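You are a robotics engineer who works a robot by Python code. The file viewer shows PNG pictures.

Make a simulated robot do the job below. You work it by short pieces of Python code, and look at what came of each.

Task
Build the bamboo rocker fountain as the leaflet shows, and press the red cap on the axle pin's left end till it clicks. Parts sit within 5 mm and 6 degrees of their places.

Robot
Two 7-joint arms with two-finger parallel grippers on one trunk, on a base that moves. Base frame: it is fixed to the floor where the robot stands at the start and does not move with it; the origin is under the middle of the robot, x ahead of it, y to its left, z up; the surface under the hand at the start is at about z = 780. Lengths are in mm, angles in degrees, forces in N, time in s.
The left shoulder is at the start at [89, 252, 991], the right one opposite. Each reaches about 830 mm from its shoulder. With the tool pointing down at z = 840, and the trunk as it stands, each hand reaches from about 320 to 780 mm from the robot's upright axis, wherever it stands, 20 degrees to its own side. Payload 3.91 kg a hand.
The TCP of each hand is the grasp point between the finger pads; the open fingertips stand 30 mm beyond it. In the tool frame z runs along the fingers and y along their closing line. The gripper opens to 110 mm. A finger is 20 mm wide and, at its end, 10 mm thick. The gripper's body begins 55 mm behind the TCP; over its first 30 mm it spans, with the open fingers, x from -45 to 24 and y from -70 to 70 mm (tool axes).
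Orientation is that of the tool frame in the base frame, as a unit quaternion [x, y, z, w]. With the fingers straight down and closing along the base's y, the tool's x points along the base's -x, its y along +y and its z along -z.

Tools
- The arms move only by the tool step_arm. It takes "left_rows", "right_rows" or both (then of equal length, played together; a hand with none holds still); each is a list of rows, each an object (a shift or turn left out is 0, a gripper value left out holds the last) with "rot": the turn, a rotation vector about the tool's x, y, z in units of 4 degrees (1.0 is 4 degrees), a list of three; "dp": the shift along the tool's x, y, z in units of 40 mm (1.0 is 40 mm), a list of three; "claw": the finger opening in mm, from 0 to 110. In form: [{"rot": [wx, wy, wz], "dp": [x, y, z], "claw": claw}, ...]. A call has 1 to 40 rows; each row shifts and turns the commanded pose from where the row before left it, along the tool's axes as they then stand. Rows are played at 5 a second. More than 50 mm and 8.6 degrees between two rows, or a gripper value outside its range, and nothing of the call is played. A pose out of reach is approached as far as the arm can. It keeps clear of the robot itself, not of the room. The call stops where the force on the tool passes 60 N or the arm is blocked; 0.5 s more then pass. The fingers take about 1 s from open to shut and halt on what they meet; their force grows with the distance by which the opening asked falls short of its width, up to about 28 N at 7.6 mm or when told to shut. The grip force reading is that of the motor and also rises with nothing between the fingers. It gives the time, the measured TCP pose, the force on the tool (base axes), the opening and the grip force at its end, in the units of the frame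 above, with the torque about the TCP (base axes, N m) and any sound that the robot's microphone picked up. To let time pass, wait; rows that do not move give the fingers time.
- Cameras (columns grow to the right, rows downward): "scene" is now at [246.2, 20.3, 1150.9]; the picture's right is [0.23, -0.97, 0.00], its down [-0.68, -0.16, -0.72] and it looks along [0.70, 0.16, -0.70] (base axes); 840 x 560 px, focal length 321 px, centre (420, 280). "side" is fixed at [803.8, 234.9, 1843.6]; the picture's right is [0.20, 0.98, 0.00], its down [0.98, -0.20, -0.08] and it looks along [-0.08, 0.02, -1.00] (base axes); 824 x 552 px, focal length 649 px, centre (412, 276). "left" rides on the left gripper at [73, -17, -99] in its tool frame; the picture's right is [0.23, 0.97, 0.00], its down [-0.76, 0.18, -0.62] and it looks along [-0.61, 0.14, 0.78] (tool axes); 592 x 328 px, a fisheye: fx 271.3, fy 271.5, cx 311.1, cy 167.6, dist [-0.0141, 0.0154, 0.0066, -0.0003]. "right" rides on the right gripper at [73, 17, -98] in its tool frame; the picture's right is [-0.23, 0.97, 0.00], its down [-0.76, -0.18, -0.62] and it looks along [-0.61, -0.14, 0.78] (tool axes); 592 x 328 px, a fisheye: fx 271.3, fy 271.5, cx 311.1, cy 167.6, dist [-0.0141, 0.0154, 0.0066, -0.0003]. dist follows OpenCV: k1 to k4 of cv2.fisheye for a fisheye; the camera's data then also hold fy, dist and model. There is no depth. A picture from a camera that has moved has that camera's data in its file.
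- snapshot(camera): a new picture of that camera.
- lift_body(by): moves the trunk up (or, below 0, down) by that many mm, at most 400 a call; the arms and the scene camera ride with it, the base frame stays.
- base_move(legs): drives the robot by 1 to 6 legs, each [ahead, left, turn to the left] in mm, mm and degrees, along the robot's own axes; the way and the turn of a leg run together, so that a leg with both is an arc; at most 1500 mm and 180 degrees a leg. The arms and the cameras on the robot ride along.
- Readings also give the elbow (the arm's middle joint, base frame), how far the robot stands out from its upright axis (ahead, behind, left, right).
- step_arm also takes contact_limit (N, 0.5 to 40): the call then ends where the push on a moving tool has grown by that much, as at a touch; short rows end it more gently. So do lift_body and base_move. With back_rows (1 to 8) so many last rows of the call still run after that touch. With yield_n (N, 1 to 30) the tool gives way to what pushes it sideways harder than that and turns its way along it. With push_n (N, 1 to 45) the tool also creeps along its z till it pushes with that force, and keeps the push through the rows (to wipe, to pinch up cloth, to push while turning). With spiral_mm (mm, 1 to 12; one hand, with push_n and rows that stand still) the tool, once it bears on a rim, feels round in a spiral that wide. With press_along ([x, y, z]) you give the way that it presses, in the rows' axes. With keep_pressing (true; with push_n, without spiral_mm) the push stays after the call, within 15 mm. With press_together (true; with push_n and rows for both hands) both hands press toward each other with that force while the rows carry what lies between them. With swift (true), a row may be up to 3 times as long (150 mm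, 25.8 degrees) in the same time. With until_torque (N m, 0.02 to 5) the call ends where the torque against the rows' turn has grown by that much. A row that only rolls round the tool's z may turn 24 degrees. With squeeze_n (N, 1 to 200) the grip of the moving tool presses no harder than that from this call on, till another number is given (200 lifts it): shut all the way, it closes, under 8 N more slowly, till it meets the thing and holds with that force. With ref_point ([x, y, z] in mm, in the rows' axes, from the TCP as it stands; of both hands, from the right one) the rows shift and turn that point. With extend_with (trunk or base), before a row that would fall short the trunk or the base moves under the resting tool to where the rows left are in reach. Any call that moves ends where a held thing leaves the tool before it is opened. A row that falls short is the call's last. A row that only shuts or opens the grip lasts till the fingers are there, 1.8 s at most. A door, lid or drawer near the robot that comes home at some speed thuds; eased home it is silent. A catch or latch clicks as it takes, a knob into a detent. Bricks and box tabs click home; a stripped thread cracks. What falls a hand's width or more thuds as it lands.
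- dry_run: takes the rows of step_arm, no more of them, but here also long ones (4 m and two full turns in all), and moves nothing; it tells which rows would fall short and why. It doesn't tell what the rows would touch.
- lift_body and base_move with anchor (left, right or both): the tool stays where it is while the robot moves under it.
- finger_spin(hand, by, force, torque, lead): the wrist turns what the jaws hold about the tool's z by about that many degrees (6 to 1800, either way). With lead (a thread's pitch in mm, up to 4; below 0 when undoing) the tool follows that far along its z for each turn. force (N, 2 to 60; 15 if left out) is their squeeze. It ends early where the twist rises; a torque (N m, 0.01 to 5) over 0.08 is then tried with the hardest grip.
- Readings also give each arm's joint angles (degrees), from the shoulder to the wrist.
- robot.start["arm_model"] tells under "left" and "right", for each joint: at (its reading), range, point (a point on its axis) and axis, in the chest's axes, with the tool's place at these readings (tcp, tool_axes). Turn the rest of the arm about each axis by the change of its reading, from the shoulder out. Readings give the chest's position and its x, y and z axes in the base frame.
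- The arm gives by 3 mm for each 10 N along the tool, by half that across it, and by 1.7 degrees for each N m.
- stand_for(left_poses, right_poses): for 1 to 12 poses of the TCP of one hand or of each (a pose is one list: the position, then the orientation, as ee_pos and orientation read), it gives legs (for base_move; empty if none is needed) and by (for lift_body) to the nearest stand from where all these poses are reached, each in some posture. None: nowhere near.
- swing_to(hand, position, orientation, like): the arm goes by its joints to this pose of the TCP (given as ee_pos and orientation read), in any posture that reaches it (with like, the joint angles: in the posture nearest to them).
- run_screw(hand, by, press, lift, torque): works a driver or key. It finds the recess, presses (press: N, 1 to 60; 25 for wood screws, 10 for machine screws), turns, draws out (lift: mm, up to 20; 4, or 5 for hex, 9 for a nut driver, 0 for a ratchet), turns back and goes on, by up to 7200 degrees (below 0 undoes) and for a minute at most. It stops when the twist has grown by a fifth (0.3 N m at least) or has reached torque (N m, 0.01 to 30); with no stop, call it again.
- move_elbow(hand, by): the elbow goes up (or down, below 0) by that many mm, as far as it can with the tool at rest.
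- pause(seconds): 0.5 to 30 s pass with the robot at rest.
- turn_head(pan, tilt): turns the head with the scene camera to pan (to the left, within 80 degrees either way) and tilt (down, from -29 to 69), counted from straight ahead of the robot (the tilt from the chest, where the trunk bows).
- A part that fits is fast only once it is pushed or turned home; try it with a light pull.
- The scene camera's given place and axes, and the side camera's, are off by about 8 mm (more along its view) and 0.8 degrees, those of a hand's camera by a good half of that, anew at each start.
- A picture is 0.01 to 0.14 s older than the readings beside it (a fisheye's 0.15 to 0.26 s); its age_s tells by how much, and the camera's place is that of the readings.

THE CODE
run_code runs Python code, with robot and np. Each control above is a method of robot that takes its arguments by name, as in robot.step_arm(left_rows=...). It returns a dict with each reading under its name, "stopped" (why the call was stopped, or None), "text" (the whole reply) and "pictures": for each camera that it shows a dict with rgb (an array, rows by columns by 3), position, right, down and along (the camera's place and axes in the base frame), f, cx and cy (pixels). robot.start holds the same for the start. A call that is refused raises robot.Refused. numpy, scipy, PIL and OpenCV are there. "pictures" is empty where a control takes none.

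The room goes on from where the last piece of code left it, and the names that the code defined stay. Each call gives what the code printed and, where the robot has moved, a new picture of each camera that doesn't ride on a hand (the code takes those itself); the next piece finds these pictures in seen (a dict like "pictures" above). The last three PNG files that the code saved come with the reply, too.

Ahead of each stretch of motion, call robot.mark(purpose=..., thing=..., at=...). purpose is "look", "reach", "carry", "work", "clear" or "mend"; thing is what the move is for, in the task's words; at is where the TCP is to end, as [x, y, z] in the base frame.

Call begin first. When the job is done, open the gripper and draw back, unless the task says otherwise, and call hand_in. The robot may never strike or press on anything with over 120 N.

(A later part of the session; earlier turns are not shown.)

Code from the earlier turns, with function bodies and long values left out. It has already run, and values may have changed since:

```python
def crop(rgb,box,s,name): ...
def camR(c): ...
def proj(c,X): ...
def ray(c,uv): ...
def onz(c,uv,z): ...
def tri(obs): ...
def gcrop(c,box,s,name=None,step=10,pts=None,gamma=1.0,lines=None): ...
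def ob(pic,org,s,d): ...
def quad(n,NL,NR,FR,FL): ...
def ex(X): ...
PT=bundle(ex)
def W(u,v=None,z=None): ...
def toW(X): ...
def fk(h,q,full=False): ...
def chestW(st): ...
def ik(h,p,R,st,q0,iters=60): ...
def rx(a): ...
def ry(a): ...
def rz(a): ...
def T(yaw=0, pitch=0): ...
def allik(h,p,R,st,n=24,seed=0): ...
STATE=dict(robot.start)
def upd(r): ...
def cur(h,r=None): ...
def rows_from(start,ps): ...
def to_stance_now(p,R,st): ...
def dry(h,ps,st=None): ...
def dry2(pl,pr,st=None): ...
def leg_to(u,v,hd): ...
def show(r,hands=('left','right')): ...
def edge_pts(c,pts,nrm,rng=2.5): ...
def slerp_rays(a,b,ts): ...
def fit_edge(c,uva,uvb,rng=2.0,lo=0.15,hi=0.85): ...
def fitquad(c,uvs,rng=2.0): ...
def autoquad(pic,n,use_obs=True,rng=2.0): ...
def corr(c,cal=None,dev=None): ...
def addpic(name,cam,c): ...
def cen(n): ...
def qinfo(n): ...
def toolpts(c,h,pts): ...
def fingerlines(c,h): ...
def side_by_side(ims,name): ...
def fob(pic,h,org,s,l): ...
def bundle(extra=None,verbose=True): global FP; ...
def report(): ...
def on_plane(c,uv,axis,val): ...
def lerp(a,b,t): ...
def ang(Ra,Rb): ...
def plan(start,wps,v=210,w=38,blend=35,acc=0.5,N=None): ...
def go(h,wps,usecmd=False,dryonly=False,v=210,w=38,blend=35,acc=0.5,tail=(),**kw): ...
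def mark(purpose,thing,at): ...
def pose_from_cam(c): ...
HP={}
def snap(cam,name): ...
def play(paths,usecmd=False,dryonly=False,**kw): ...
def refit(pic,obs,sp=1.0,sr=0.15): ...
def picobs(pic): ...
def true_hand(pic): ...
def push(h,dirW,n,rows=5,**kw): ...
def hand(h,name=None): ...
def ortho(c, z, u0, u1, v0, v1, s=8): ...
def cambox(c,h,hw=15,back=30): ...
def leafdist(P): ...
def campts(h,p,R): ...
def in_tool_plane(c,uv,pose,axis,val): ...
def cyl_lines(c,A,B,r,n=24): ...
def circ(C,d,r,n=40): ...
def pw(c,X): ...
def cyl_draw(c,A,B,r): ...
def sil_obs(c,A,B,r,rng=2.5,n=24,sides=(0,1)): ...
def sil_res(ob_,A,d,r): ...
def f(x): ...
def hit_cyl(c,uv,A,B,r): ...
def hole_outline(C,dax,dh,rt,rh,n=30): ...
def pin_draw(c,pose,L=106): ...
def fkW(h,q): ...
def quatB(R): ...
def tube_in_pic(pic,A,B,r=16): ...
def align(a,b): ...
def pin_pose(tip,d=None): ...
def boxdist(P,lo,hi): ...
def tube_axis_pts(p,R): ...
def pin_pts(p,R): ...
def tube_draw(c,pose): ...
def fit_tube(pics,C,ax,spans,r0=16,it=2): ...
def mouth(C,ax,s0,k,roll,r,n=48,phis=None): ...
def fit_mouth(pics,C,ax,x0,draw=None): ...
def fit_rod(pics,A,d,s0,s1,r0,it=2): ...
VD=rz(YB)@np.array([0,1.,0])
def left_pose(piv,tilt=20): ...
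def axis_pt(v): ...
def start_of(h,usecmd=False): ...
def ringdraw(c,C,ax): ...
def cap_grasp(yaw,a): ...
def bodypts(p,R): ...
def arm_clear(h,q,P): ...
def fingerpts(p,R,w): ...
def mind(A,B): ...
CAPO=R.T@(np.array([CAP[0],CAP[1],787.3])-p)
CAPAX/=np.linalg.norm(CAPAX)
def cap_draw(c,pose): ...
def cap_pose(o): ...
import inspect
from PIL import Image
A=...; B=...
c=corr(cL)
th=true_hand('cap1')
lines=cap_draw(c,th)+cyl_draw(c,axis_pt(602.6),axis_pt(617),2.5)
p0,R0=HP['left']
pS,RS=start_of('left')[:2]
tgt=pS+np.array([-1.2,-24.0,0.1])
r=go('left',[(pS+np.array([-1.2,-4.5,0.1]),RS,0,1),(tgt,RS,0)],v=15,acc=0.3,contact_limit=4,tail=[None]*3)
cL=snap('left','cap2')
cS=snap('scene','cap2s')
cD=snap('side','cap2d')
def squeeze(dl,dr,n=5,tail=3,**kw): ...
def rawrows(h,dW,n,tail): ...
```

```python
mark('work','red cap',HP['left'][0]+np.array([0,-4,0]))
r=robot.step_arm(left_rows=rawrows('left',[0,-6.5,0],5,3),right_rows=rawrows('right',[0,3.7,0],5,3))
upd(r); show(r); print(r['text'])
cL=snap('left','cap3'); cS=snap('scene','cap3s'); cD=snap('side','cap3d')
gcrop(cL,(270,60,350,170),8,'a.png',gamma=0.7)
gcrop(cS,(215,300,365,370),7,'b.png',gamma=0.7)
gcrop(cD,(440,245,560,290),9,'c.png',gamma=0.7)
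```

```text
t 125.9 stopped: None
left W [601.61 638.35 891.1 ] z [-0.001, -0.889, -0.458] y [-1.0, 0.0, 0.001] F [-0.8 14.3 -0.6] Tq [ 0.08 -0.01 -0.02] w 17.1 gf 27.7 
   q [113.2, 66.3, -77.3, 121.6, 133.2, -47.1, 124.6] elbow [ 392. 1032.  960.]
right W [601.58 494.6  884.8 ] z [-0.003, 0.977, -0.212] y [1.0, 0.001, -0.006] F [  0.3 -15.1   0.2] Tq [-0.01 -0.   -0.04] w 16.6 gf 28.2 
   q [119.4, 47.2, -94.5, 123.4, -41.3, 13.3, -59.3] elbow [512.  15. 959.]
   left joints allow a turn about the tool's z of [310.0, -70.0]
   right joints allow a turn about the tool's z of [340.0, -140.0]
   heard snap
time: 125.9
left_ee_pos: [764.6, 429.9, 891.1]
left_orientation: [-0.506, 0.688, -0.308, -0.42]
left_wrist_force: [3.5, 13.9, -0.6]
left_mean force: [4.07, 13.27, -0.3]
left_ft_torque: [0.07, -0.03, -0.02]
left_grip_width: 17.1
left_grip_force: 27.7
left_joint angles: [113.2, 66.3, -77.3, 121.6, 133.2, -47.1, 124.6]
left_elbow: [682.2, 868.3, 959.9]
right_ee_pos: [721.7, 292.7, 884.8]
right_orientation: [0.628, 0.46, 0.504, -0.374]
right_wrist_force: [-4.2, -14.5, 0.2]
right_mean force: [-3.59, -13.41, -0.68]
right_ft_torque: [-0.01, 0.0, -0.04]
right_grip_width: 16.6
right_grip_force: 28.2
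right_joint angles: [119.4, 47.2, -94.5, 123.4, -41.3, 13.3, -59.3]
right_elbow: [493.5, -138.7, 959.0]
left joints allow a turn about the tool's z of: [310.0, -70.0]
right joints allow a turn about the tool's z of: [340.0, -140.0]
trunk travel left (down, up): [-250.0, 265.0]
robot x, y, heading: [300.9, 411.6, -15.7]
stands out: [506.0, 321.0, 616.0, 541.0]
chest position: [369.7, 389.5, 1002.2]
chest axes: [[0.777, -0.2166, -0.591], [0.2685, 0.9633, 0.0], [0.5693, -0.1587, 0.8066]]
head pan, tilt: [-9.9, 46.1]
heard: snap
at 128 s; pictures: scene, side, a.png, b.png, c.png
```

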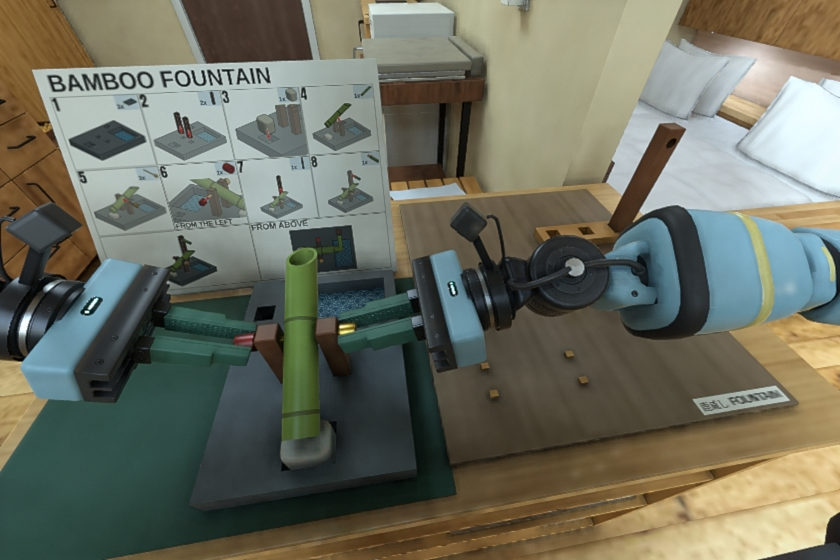

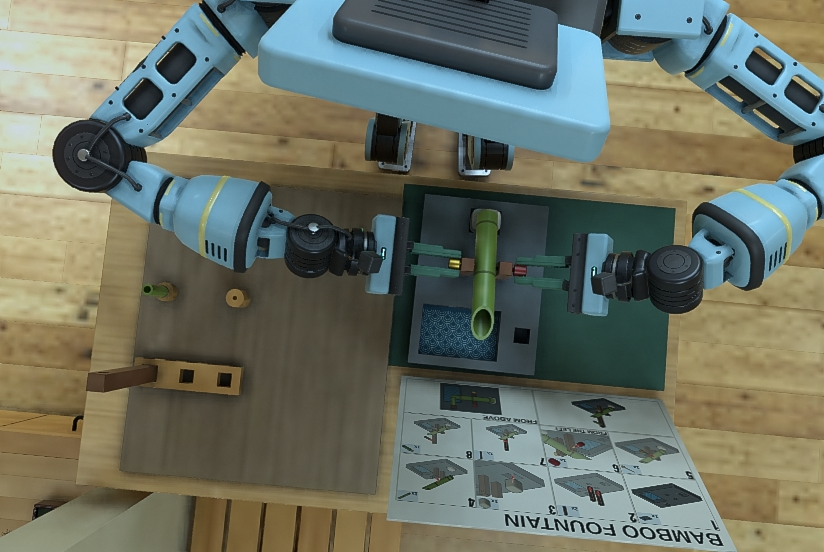

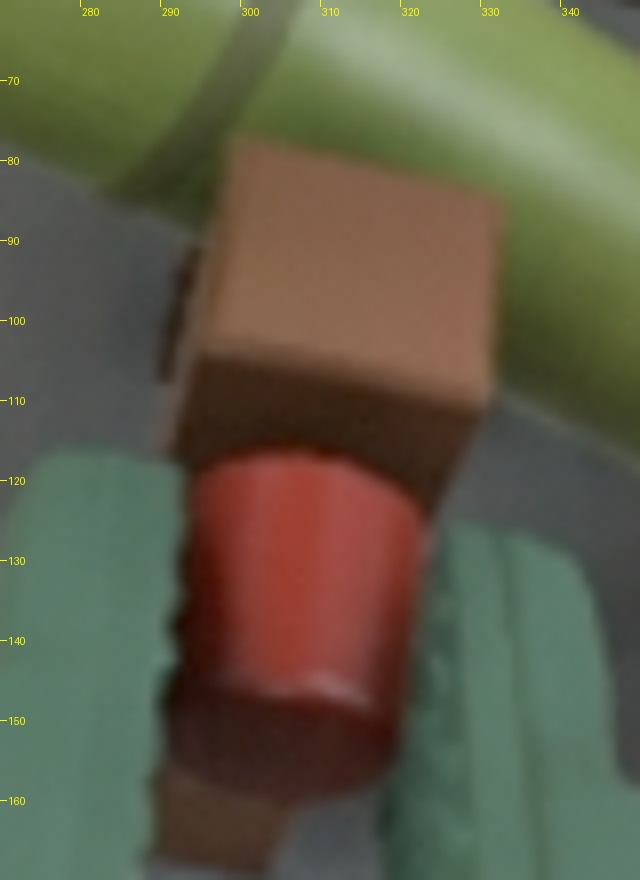

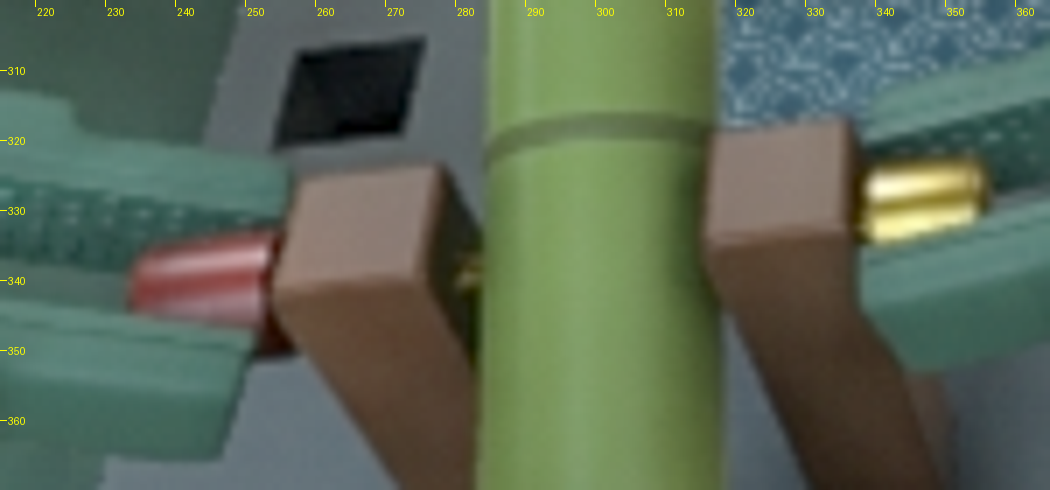

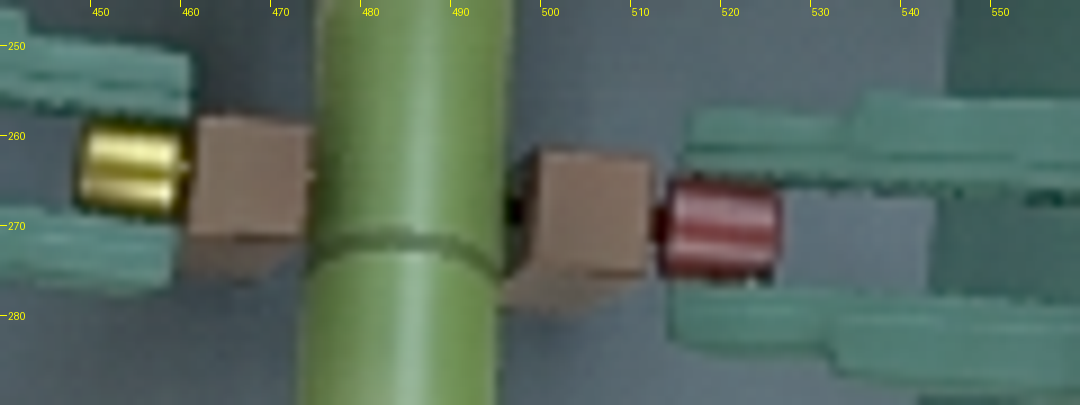

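```python
from scipy.spatial.transform import Rotation as Rot
def dry(h,poses,full=False):
    p,R=start_of(h)[:2]; rows=[]
    for q,Q in poses:
        q=np.array(q,float)
        rows.append({'dp':(R.T@(q-p)/40).tolist(),'rot':(np.degrees(Rot.from_matrix(R.T@Q).as_rotvec())/4).tolist()})
        p,R=q,Q
    try:
        r=robot.dry_run(**{h+'_rows':rows})
    except robot.Refused as e:
        return 'REFUSED '+str(e)
    return r['text']
back=((600,440,900),T(-90,-78))
for name,pick,place in [('A',T(-90,12),T(0,12)),('B',T(0,12),T(90,12)),('C',T(180,-15),T(-90,-15)),('D',T(0,0),T(-90,0)),('E',T(0,0),T(90,0)),('F',T(180,-20),T(-90,-20)),('G',T(-90,-15),T(180,-15))]:
    mid=((700,250,1010),Rot.from_matrix(T(-90,-78)).__mul__(Rot.from_rotvec(0.5*Rot.from_matrix(T(-90,-78).T@pick).as_rotvec())).as_matrix())
    seq=[back,mid,((813,58,1030),pick),((813,58,975),pick),((813,58,1030),pick),((700,450,1120),place),((696,638,1120),place),((696,638,1020),place),((696,638,975),place)]
    print(name, dry('right',seq)[:700]); print()
```

```text
A right hand would fall short: row 7, 8, 9 (row 7: the arm would meet the robot's body; short by 65.0 mm and 0.0 degrees; the last pose is in reach with the trunk moved by 200.0 mm; with extend_with the robot looks for a place from which the rows are in reach)

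B right hand would fall short: row 6, 7, 8, 9 (row 6: joint 6, 7 at its end (1 is at the shoulder); short by 284.0 mm and 61.0 degrees; the last pose is in reach with the trunk moved by 50.0 mm; with extend_with the robot looks for a place from which the rows are in reach)

C right hand would fall short: row 7, 8 (row 7: the arm would meet the robot's body; short by 46.0 mm and 0.0 degrees; another posture of the arm reaches the last pose; with extend_with the robot looks for a place from which the rows are in reach)

D right hand would fall short: row 3, 5, 7, 8, 9 (row 3: joint 6, 7 at its end (1 is at the shoulder); short by 8.0 mm and 2.0 degrees; no clear posture reaches the last pose from here; it does with the base 71.0 mm ahead and 71.0 to the left; it does with the tool turned by [14.0, -4.0, 0.0] degrees about the base axes; with extend_with the robot looks for a place from which the rows are in reach)

E right hand would fall short: row 3, 5, 6, 7, 8, 9 (row 3: joint 6, 7 at its end (1 is at the shoulder); short by 8.0 mm and 2.0 degrees; no clear posture reaches the last pose from here; it does with the base 71.0 mm ahead and 71.0 to the left; it does with the tool turned by [14.0, -4.0, 0.0] degrees about the base axes; with extend_with the robot looks for a place from which the rows are in reach)

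F right hand would fall short: row 7, 8 (row 7: the arm would meet the robot's body; short by 28.0 mm and 0.0 degrees; another posture of the arm reaches the last pose; with extend_with the robot looks for a place from which the rows are in reach)

G right hand would fall short: row 7, 8, 9 (row 7: the arm would meet the robot's body; short by 57.0 mm and 0.0 degrees; the last pose is in reach with the trunk moved by 200.0 mm; with extend_with the robot looks for a place from which the rows are in reach)
at 133 s; pictures: scene, side
```

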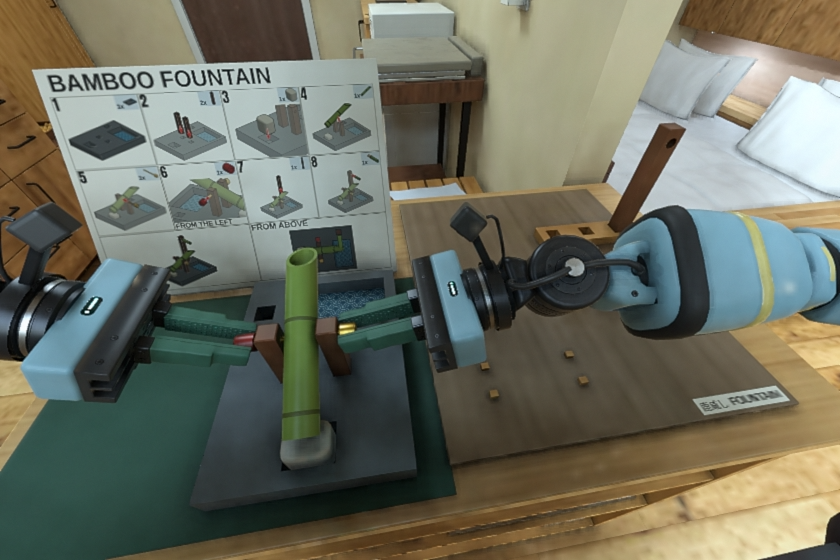

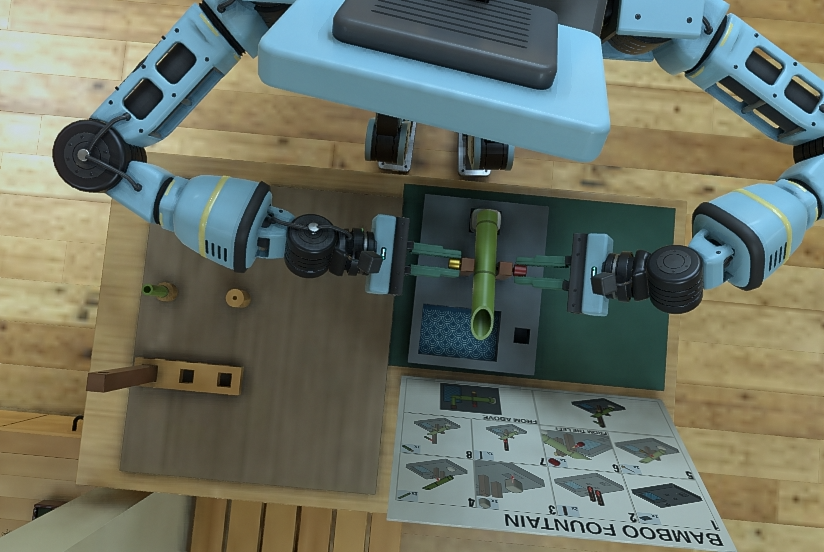

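```python
def slerp(Ra,Rb,t): return Ra@Rot.from_rotvec(t*Rot.from_matrix(Ra.T@Rb).as_rotvec()).as_matrix()
for ln in (-30,-40,-50,-60,-70):
    pick,place=T(180,ln),T(-90,ln)
    zz=pick[:,2]
    G=np.array([813.8,58,962])
    seq=[back,((660,250,990),slerp(T(-90,-78),pick,0.5)),(G-70*zz,pick),(G,pick),(G+[0,0,50],pick),((730,400,1110),slerp(pick,place,0.7)),((700,560,1120),place),((696,638,1100),place),((696,638,1020),place),((696,638,964),place)]
    print(ln, np.round(zz,2), dry('right',seq)[:500]); print()
```

```text
-30 [ 0.5  -0.   -0.87] every row is in reach

-40 [ 0.64 -0.   -0.77] every row is in reach

-50 [ 0.77 -0.   -0.64] every row is in reach

-60 [ 0.87 -0.   -0.5 ] every row is in reach

-70 [ 0.94 -0.   -0.34] every row is in reach
at 138 s; pictures: scene, side
```

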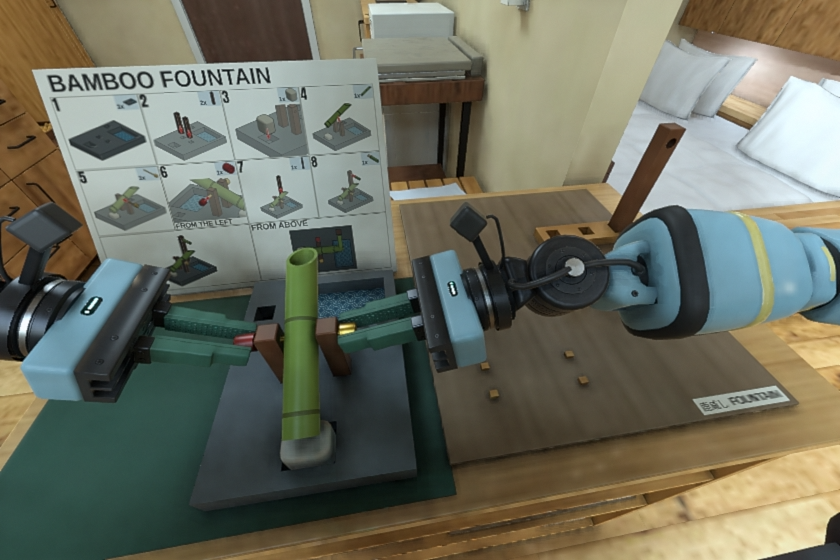

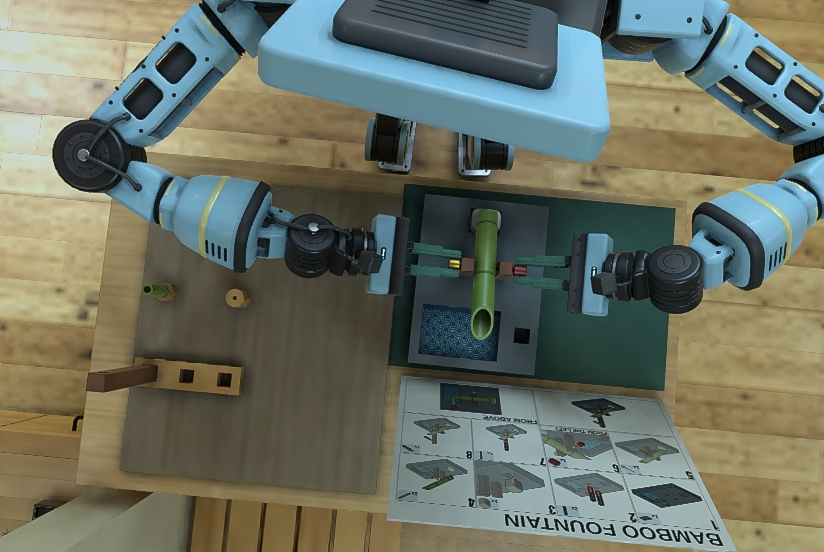

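```python
mark('work','red cap',HP['left'][0]+np.array([0,1,0]))
r=robot.step_arm(left_rows=rawrows('left',[0,5.3,0],4,3),right_rows=rawrows('right',[0,-5.2,0],4,3))
upd(r); show(r); print(r['left_mean force'],r['right_mean force'])
cD=snap('side','cap4d'); cS=snap('scene','cap4s')
gcrop(cS,(215,300,365,370),7,'b.png',gamma=0.7)
gcrop(cD,(440,245,560,290),9,'c.png',gamma=0.7)
```

```text
t 140.0 stopped: None
left W [599.54 637.6  890.  ] z [-0.003, -0.891, -0.453] y [-1.0, 0.004, 0.0] F [-0.   0.8 -1.1] Tq [0.1  0.02 0.07] w 17.1 gf 27.9 
   q [113.0, 66.5, -77.2, 121.8, 133.4, -47.1, 124.3] elbow [ 392. 1034.  960.]
right W [600.31 494.31 885.2 ] z [-0.004, 0.977, -0.211] y [1.0, 0.002, -0.007] F [ 0.7 -0.6  0.6] Tq [-0.05  0.02 -0.06] w 16.6 gf 27.9 
   q [119.4, 47.2, -94.5, 123.5, -41.3, 13.4, -59.2] elbow [510.  16. 959.]
   left joints allow a turn about the tool's z of [310.0, -70.0]
   right joints allow a turn about the tool's z of [330.0, -140.0]
[0.03, 0.82, -0.75] [-0.11, -0.39, -0.58]
at 141 s; pictures: scene, side, b.png, c.png
```

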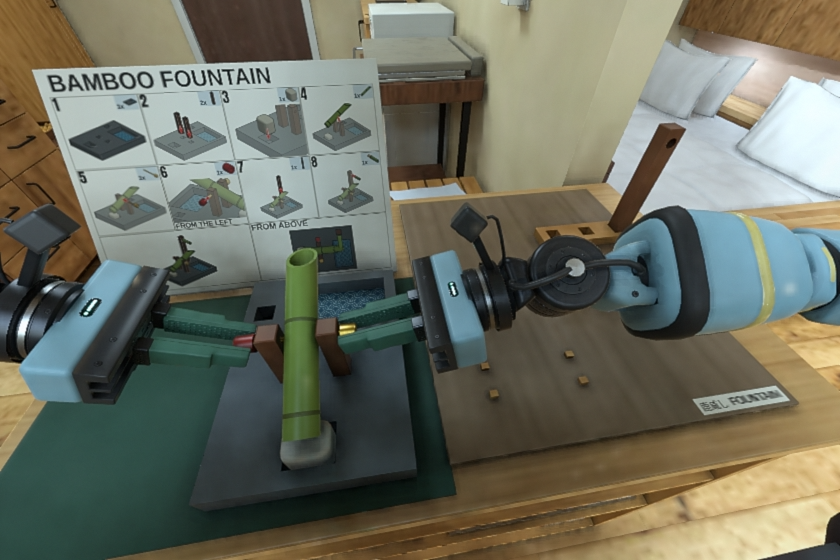

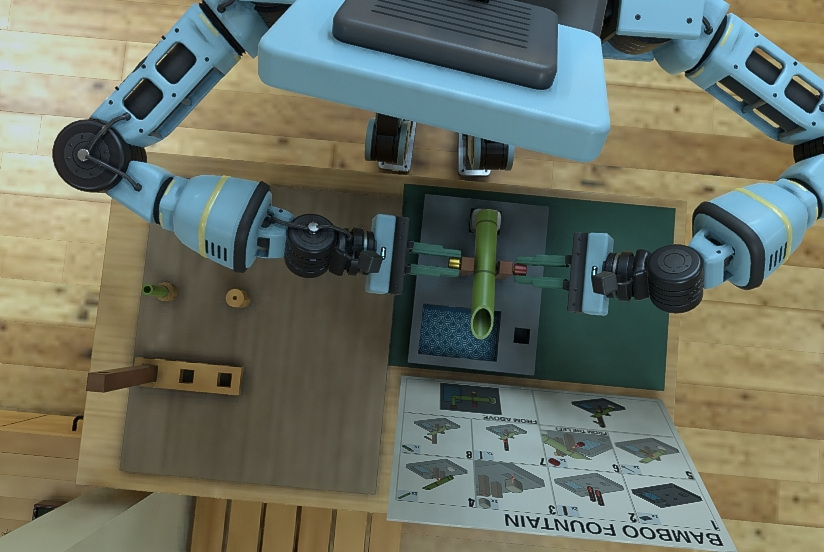

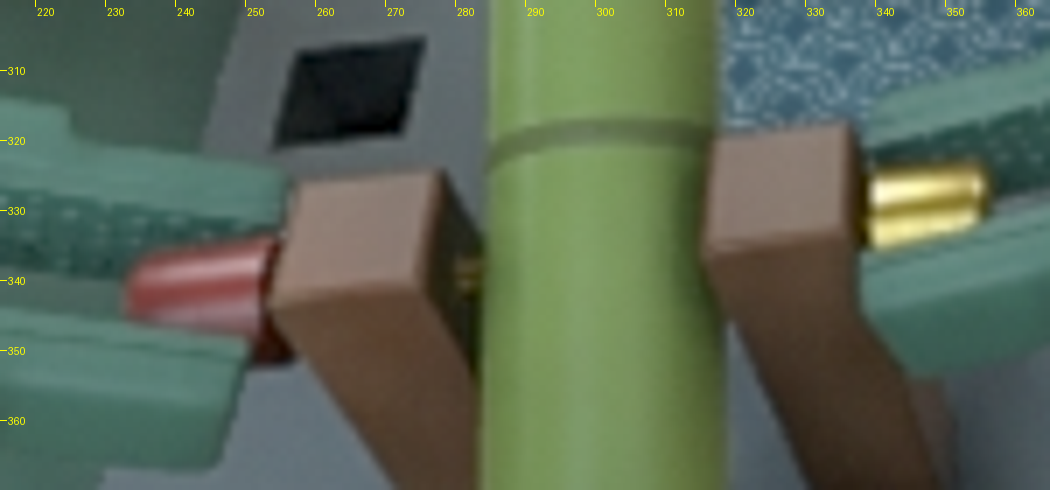

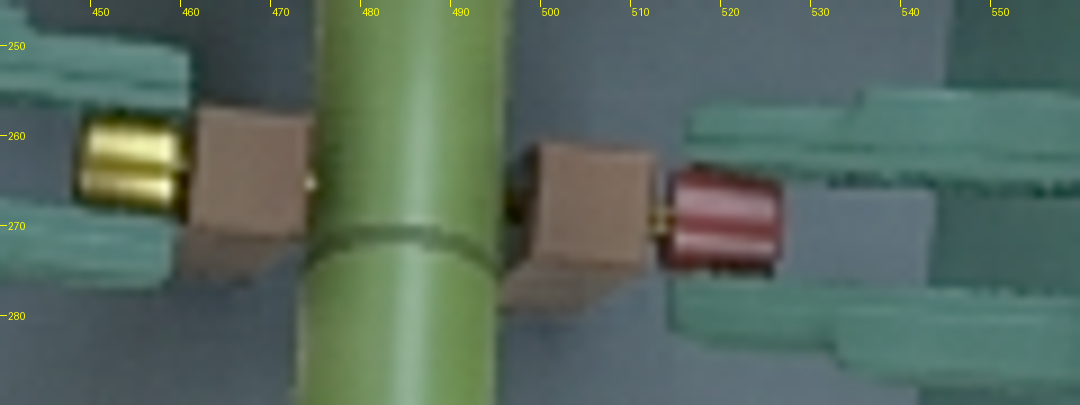

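```python
r=robot.step_arm(left_rows=rawrows('left',[0,1.8,0],2,3),right_rows=rawrows('right',[0,-1.3,0],2,3))
upd(r); show(r); print(r['left_mean force'],r['right_mean force'])
cD=snap('side','cap5d')
gcrop(cD,(440,245,560,290),9,'c.png',gamma=0.7)
print(hand('left'),hand('right'))
```

```text
t 145.7 stopped: None
left W [599.48 637.47 890.  ] z [-0.003, -0.892, -0.453] y [-1.0, 0.003, 0.001] F [-0.5 -3.7 -0.7] Tq [ 0.   -0.01  0.04] w 17.1 gf 28.0 
   q [112.9, 66.5, -77.1, 121.8, 133.5, -47.1, 124.1] elbow [ 392. 1034.  960.]
right W [600.15 494.15 885.2 ] z [-0.004, 0.977, -0.211] y [1.0, 0.002, -0.007] F [ 0.5  3.8 -0.8] Tq [-0.05 -0.01 -0.12] w 16.6 gf 27.6 
   q [119.3, 47.3, -94.5, 123.6, -41.4, 13.3, -59.2] elbow [510.  16. 959.]
   left joints allow a turn about the tool's z of [310.0, -70.0]
   right joints allow a turn about the tool's z of [330.0, -140.0]
[-1.79, -3.91, -0.96] [1.85, 3.97, -0.55]
{'position': array([ 795.11,  476.98, 1000.39]), 'right': array([-0.96,  0.19,  0.2 ]), 'down': array([ 0.1 ,  0.91, -0.4 ]), 'along': array([-0.26, -0.36, -0.9 ]), 'f': 271.3, 'cx': 311.1, 'cy': 167.6, 'fy': 271.5, 'dist': array([-0.01,  0.02,  0.01, -0.  ]), 'model': 'fisheye', 'age_s': 0.179, 'rgb': array([[[0, 1, 0],
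        [0, 0, 0],
        [0, 0, 1],
        ...,
        [0, 1, 0],
        [0, 1, 1],
        [0, 0, 0]],

       [[0, 0, 0],
        [0, 0, 0],
        [0, 0, 0],
        ...,
        [1, 2, 1],
        [0, 0, 0],
        [0, 0, 0]],

       [[0, 0, 0],
        [1, 1, 0],
        [1, 1, 1],
        ...,
        [0, 0, 0],
        [0, 1, 0],
        [0, 0, 0]],

       ...,

       [[0, 0, 0],
        [0, 0, 0],
        [0, 0, 0],
        ...,
        [0, 0, 0],
        [0, 0, 0],
        [0, 0, 1]],

       [[0, 0, 0],
        [0, 0, 0],
        [0, 0, 0],
        ...,
        [1, 1, 1],
        [1, 1, 1],
        [0, 0, 0]],

       [[0, 0, 0],
        [0, 0, 0],
        [0, 0, 0],
        ...,
        [0, 0, 0],
        [0, 1, 1],
        [0, 1, 0]]], shape=(328, 592, 3), dtype=uint8), 'cam': 'left', 'name': '_left', 'left_pose': (array([599.29, 637.76, 890.53]), array([[-0.  , -1.  , -0.  ],
       [-0.45,  0.  , -0.89],
       [ 0.89,  0.  , -0.45]])), 'left_w': 17.1} {'position': array([712.41, 211.52, 977.7 ]), 'right': array([ 0.91, -0.33, -0.23]), 'down': array([-0.4 , -0.68, -0.61]), 'along': array([ 0.05,  0.65, -0.76]), 'f': 271.3, 'cx': 311.1, 'cy': 167.6, 'fy': 271.5, 'dist': array([-0.01,  0.02,  0.01, -0.  ]), 'model': 'fisheye', 'age_s': 0.21, 'rgb': array([[[0, 0, 1],
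        [0, 0, 0],
        [0, 1, 0],
        ...,
        [0, 0, 0],
        [0, 0, 0],
        [1, 1, 1]],

       [[0, 0, 0],
        [0, 1, 0],
        [0, 0, 0],
        ...,
        [0, 0, 0],
        [1, 1, 1],
        [0, 0, 0]],

       [[0, 0, 0],
        [1, 1, 1],
        [1, 2, 1],
        ...,
        [0, 1, 0],
        [0, 0, 0],
        [0, 0, 1]],

       ...,

       [[0, 0, 0],
        [0, 0, 1],
        [0, 0, 0],
        ...,
        [0, 0, 0],
        [0, 0, 0],
        [0, 0, 0]],

       [[0, 0, 0],
        [1, 0, 1],
        [0, 0, 0],
        ...,
        [1, 0, 1],
        [0, 0, 0],
        [0, 0, 0]],

       [[0, 0, 0],
        [0, 0, 0],
        [1, 0, 1],
        ...,
        [1, 1, 1],
        [1, 1, 1],
        [1, 1, 2]]], shape=(328, 592, 3), dtype=uint8), 'cam': 'right', 'name': '_right', 'right_pose': (array([598.86, 495.1 , 885.46]), array([[ 0.01,  1.  , -0.  ],
       [ 0.21,  0.  ,  0.98],
       [ 0.98, -0.01, -0.21]])), 'right_w': 16.6}
at 147 s; pictures: scene, side, c.png
```

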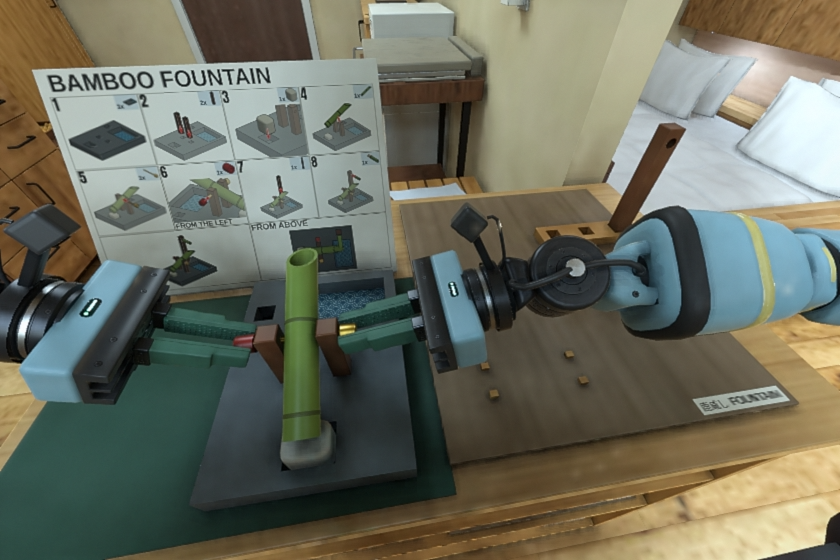

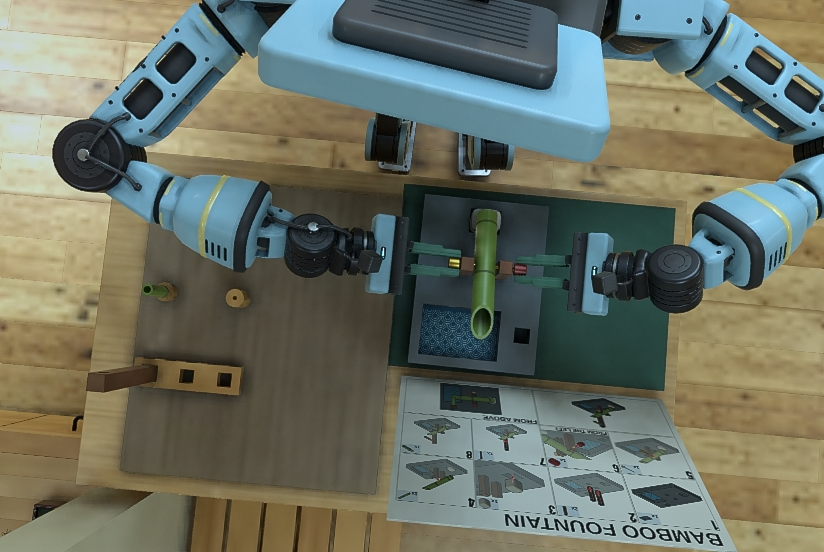

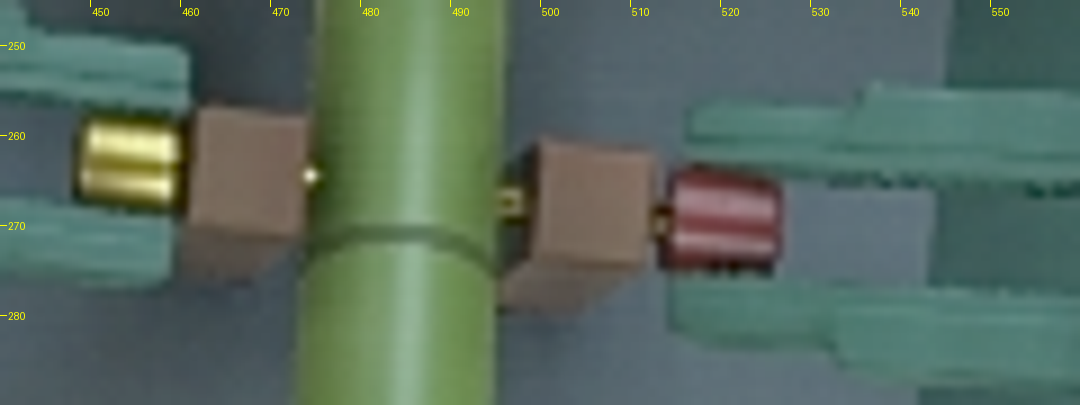

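```python
pl,Rl=start_of('left')[:2]; pr,Rr=start_of('right')[:2]
print(pl,pr)
LW=(np.array([690.,722,890]),T(90,-63))
wl=[(pl+[0,48,6],Rl,45,20),(np.array([640.,722,897]),T(90,-63),50,25),(LW[0],LW[1],55)]
wr=[(pr+[0,-45,8],Rr,45,15),(np.array([606.,415,915]),T(-90,-76),50)]
PL=plan((pl,Rl,45),wl,v=160); PR=plan((pr,Rr,45),wr,v=130)
print(len(PL),len(PR), PL[0], PR[0])
PL=[(pl,Rl,0)]*2+[(pl,Rl,45)]*3+list(PL); PR=[(pr,Rr,45)]*4+list(PR)
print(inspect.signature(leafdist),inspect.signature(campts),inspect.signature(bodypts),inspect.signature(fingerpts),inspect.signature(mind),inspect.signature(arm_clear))
for p,R,c in PL[4:]:
    P=np.vstack([campts('left',p,R),bodypts(p,R)])
    print(np.round(p),c,np.round(np.min(leafdist(P)),0), np.round(P[:,2].min()))
play({'left':PL,'right':PR},dryonly=True)
```

```text
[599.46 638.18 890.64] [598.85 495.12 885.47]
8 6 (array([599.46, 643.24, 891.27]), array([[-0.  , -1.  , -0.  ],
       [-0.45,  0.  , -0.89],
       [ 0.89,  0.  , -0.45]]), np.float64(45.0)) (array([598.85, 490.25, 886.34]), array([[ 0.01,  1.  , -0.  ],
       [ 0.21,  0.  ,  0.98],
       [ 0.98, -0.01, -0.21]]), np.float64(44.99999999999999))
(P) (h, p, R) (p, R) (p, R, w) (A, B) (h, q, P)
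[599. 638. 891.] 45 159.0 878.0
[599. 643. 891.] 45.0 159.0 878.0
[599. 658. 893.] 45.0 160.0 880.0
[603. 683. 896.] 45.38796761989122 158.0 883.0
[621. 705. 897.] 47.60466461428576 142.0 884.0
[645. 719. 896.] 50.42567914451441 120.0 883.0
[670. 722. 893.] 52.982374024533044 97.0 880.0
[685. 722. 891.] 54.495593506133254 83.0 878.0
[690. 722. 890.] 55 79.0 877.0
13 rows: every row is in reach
at 151 s; pictures: scene, side
```

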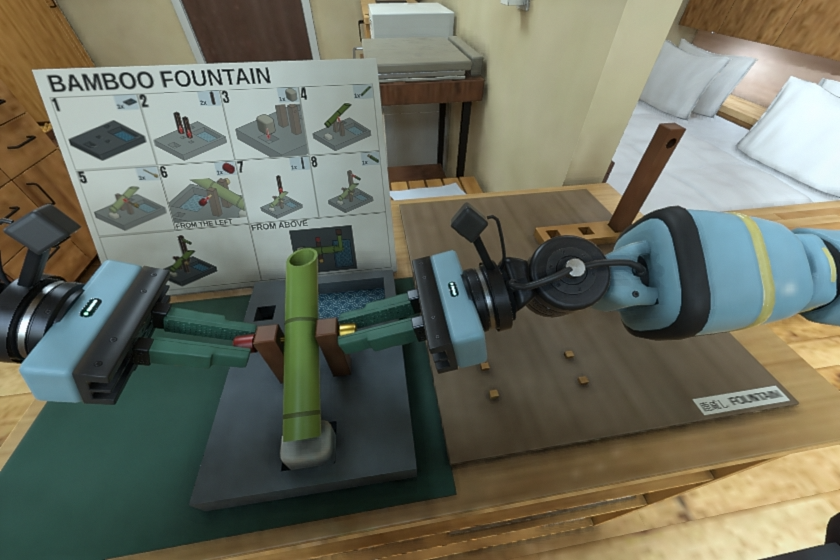

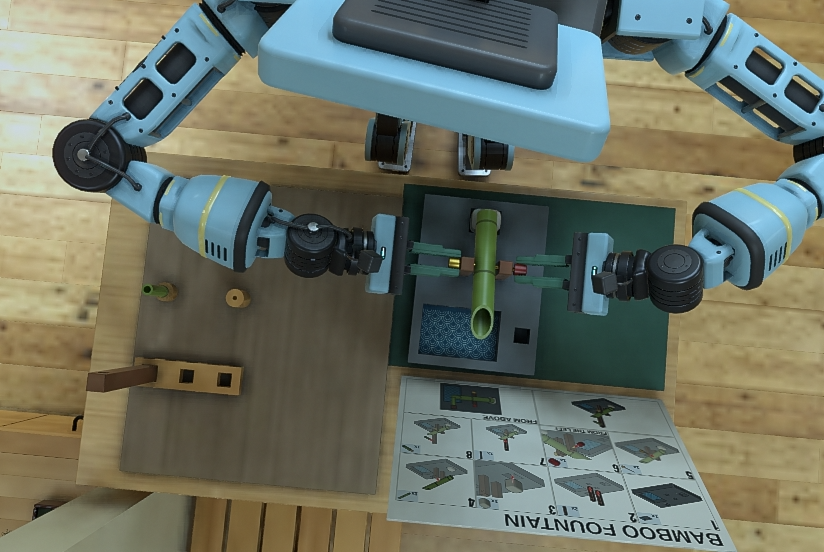

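```python
mark('clear','red cap',LW[0])
r=play({'left':PL+[PL[-1]]*2,'right':PR})
show(r)
cL=snap('left','lw1'); cD=snap('side','lw1d'); cS=snap('scene','lw1s')
Image.fromarray(cL['rgb']).resize((1184,656),Image.LANCZOS).save('a.png')
gcrop(cS,(215,240,385,480),4,'b.png',gamma=0.7)
gcrop(cD,(430,195,560,350),6,'c.png',gamma=0.7)
```

```text
left n 15 at [690.86 724.03 890.16] err [0.86 2.03 0.16] rot [-0.15  0.03  0.07] reading-cam [ 0.69 -1.32  0.14]
right n 15 at [606.46 413.63 915.17] err [ 0.46 -1.37  0.17] rot [-0.11  0.23 -0.11] reading-cam [ 1.16 -0.75 -0.17]
t 157.1 stopped: None
left W [691.55 722.71 890.3 ] z [0.0, -0.892, -0.452] y [-1.0, -0.001, 0.001] F [-0.3  0.2 -0.2] Tq [-0.01 -0.01 -0.01] w 55.0 gf 0.1 
   q [113.3, 62.7, -74.9, 95.9, 142.3, -65.2, 108.8] elbow [ 410. 1023.  952.]
right W [607.62 412.88 915.  ] z [0.002, 0.97, -0.244] y [1.0, -0.003, -0.005] F [-0.1 -0.7 -0.6] Tq [ 0.03 -0.01 -0.02] w 50.7 gf 0.0 
   q [118.0, 61.0, -85.4, 125.3, -36.7, 27.7, -61.0] elbow [453. -40. 961.]
   left joints allow a turn about the tool's z of [300.0, -70.0]
   right joints allow a turn about the tool's z of [310.0, -130.0]
t 157.1 stopped: None
left W [691.55 722.71 890.3 ] z [0.0, -0.892, -0.452] y [-1.0, -0.001, 0.001] F [-0.3  0.2 -0.2] Tq [-0.01 -0.01 -0.01] w 55.0 gf 0.1 
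   q [113.3, 62.7, -74.9, 95.9, 142.3, -65.2, 108.8] elbow [ 410. 1023.  952.]
right W [607.62 412.88 915.  ] z [0.002, 0.97, -0.244] y [1.0, -0.003, -0.005] F [-0.1 -0.7 -0.6] Tq [ 0.03 -0.01 -0.02] w 50.7 gf 0.0 
   q [118.0, 61.0, -85.4, 125.3, -36.7, 27.7, -61.0] elbow [453. -40. 961.]
   left joints allow a turn about the tool's z of [300.0, -70.0]
   right joints allow a turn about the tool's z of [310.0, -130.0]
at 157 s; pictures: scene, side, a.png, b.png, c.png
```

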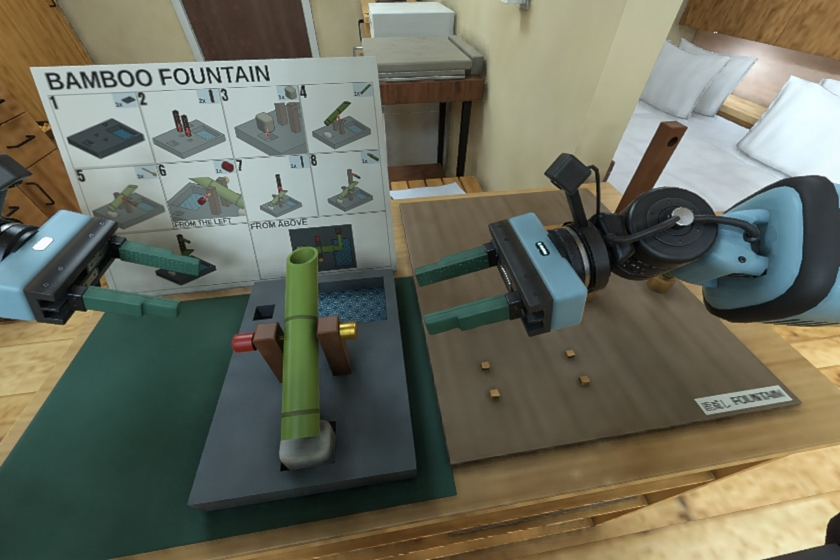

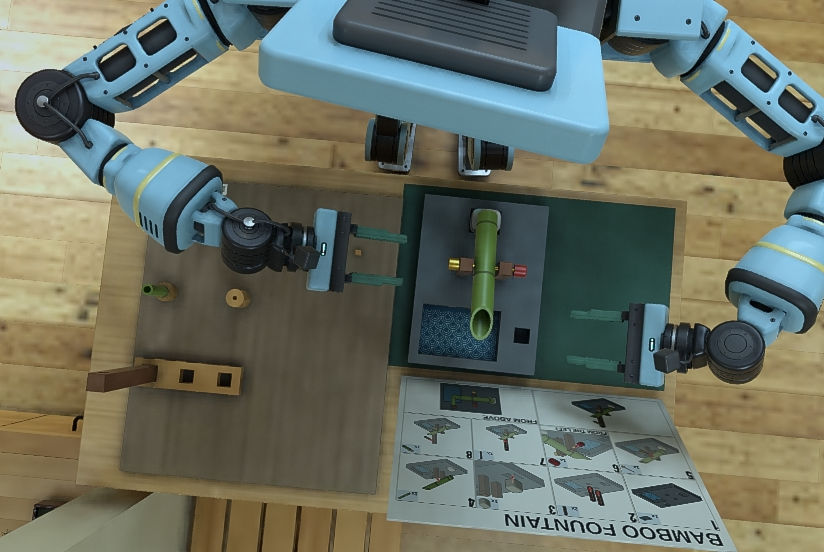

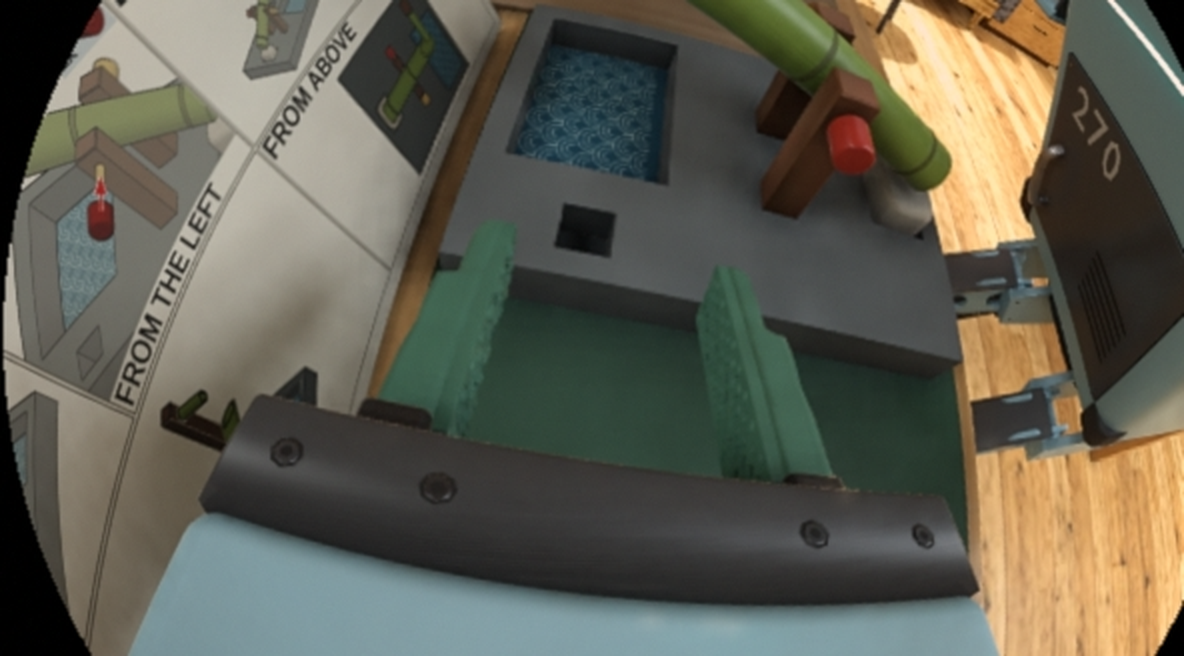

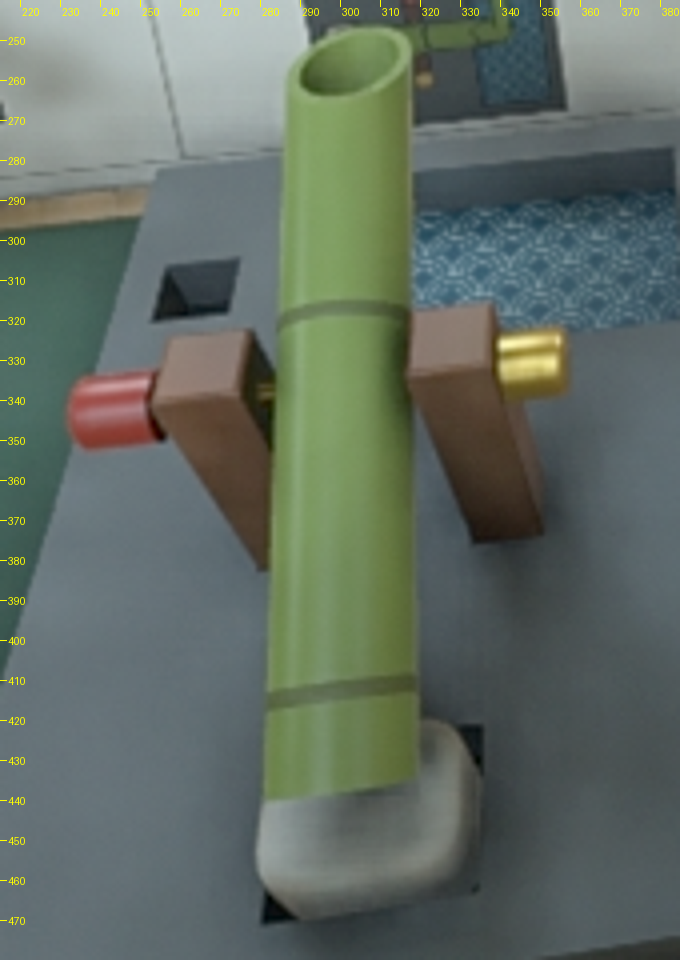

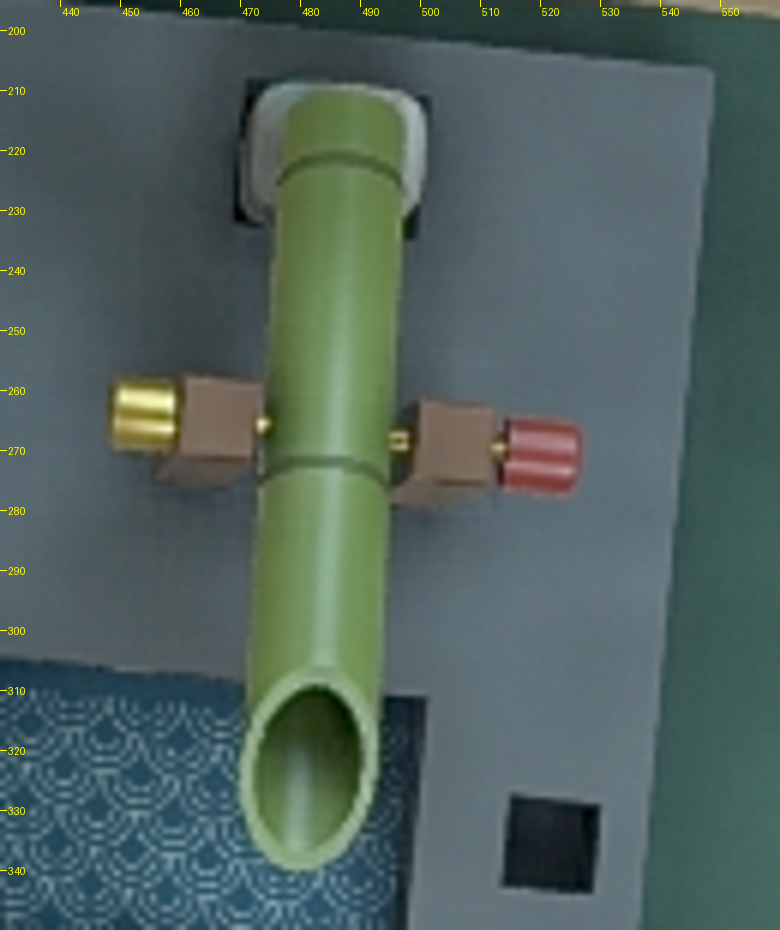

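```python
for k in ['tallFL','tallFR','tallNL','tallNR','tallHole','spoutTop','rackNL','rackNR','rackFL','stFL','stFR','stNL','stNR']: print(k,np.round(toW(PT[k]),1))
print(qinfo('tall')); print(qinfo('st'))
pick=T(180,-45)
G=np.array([813.8,58,960.])
pre=G-pick[:,2]*62
pr,Rr=start_of('right')[:2]
wps=[(np.array([640.,250,985]),slerp(Rr,pick,0.5),55,60),(pre-pick[:,2]*25+[0,8,0],pick,55,25),(pre,pick,55)]
ps=plan((pr,Rr,50),wps)
for p,R,c in ps:
    P=np.vstack([campts('right',p,R),bodypts(p,R),fingerpts(p,R,c)])
    dpost=np.min(np.hypot(P[:,0]-813.8,P[:,1]-58)[P[:,2]<990]) if (P[:,2]<990).any() else None
    print(np.round(p),np.round(R[:,2],2),np.round(np.min(leafdist(P))),np.round(P[:,2].min()),dpost)
go('right',wps,dryonly=True)
gcrop(cD,(75,270,260,400),6,'c.png',gamma=0.7)
```

```text
tallFL [824.9  69.5 976.1]
tallFR [825.2  46.3 976.5]
tallNL [802.1  69.5 976. ]
tallNR [802.3  46.3 976.5]
tallHole [801.7  57.6 957.7]
spoutTop [683.8  66.5 873. ]
rackNL [790.4 202.9 804. ]
rackNR [792.9  33.1 802.5]
rackFL [834.  203.1 804.4]
stFL [708.3 650.5 811.9]
stFR [708.4 626.3 811.9]
stNL [684.4 650.3 811.8]
stNR [684.2 626.2 812. ]
tall [813.62  57.89 976.29] size 22.9 x 23.2 yaw 0.14 0.60
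None
st [696.32 638.34 811.92] size 24.1 x 24.2 yaw 0.31 -0.15
None
[607. 409. 917.] [ 0.02  0.97 -0.25] 175.0 889.0 285.5628742029771
[610. 394. 923.] [ 0.08  0.96 -0.27] 176.0 896.0 273.1141081672368
[615. 371. 933.] [ 0.18  0.94 -0.3 ] 183.0 908.0 255.64129420645097
[620. 345. 944.] [ 0.28  0.9  -0.34] 195.0 921.0 240.66723844383804
[626. 320. 955.] [ 0.37  0.85 -0.38] 213.0 931.0 229.748354734204
[631. 295. 966.] [ 0.45  0.79 -0.42] 232.0 940.0 222.51892428246728
[638. 269. 976.] [ 0.53  0.72 -0.46] 253.0 948.0 212.73430052824898
[649. 242. 984.] [ 0.59  0.63 -0.5 ] 271.0 956.0 197.42360440902291
[662. 215. 992.] [ 0.64  0.54 -0.54] 278.0 963.0 175.89308642234866
[679. 187. 998.] [ 0.68  0.45 -0.58] 286.0 968.0 139.95743001147986
[ 696.  158. 1003.] [ 0.71  0.35 -0.61] 299.0 974.0 105.12058675263746
[ 713.  130. 1009.] [ 0.72  0.24 -0.65] 316.0 979.0 83.04102865432787
[ 731.  101. 1015.] [ 0.73  0.13 -0.68] 336.0 985.0 62.10012833106132
[ 749.   74. 1018.] [ 0.71  0.03 -0.7 ] 357.0 989.0 50.676710994904596
[ 765.   61. 1009.] [ 0.71  0.   -0.71] 366.0 981.0 42.87237486454902
[ 770.   58. 1004.] [ 0.71 -0.   -0.71] 366.0 976.0 31.59509455595916
16 rows: every row is in reach
at 157 s; pictures: scene, side, c.png
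```

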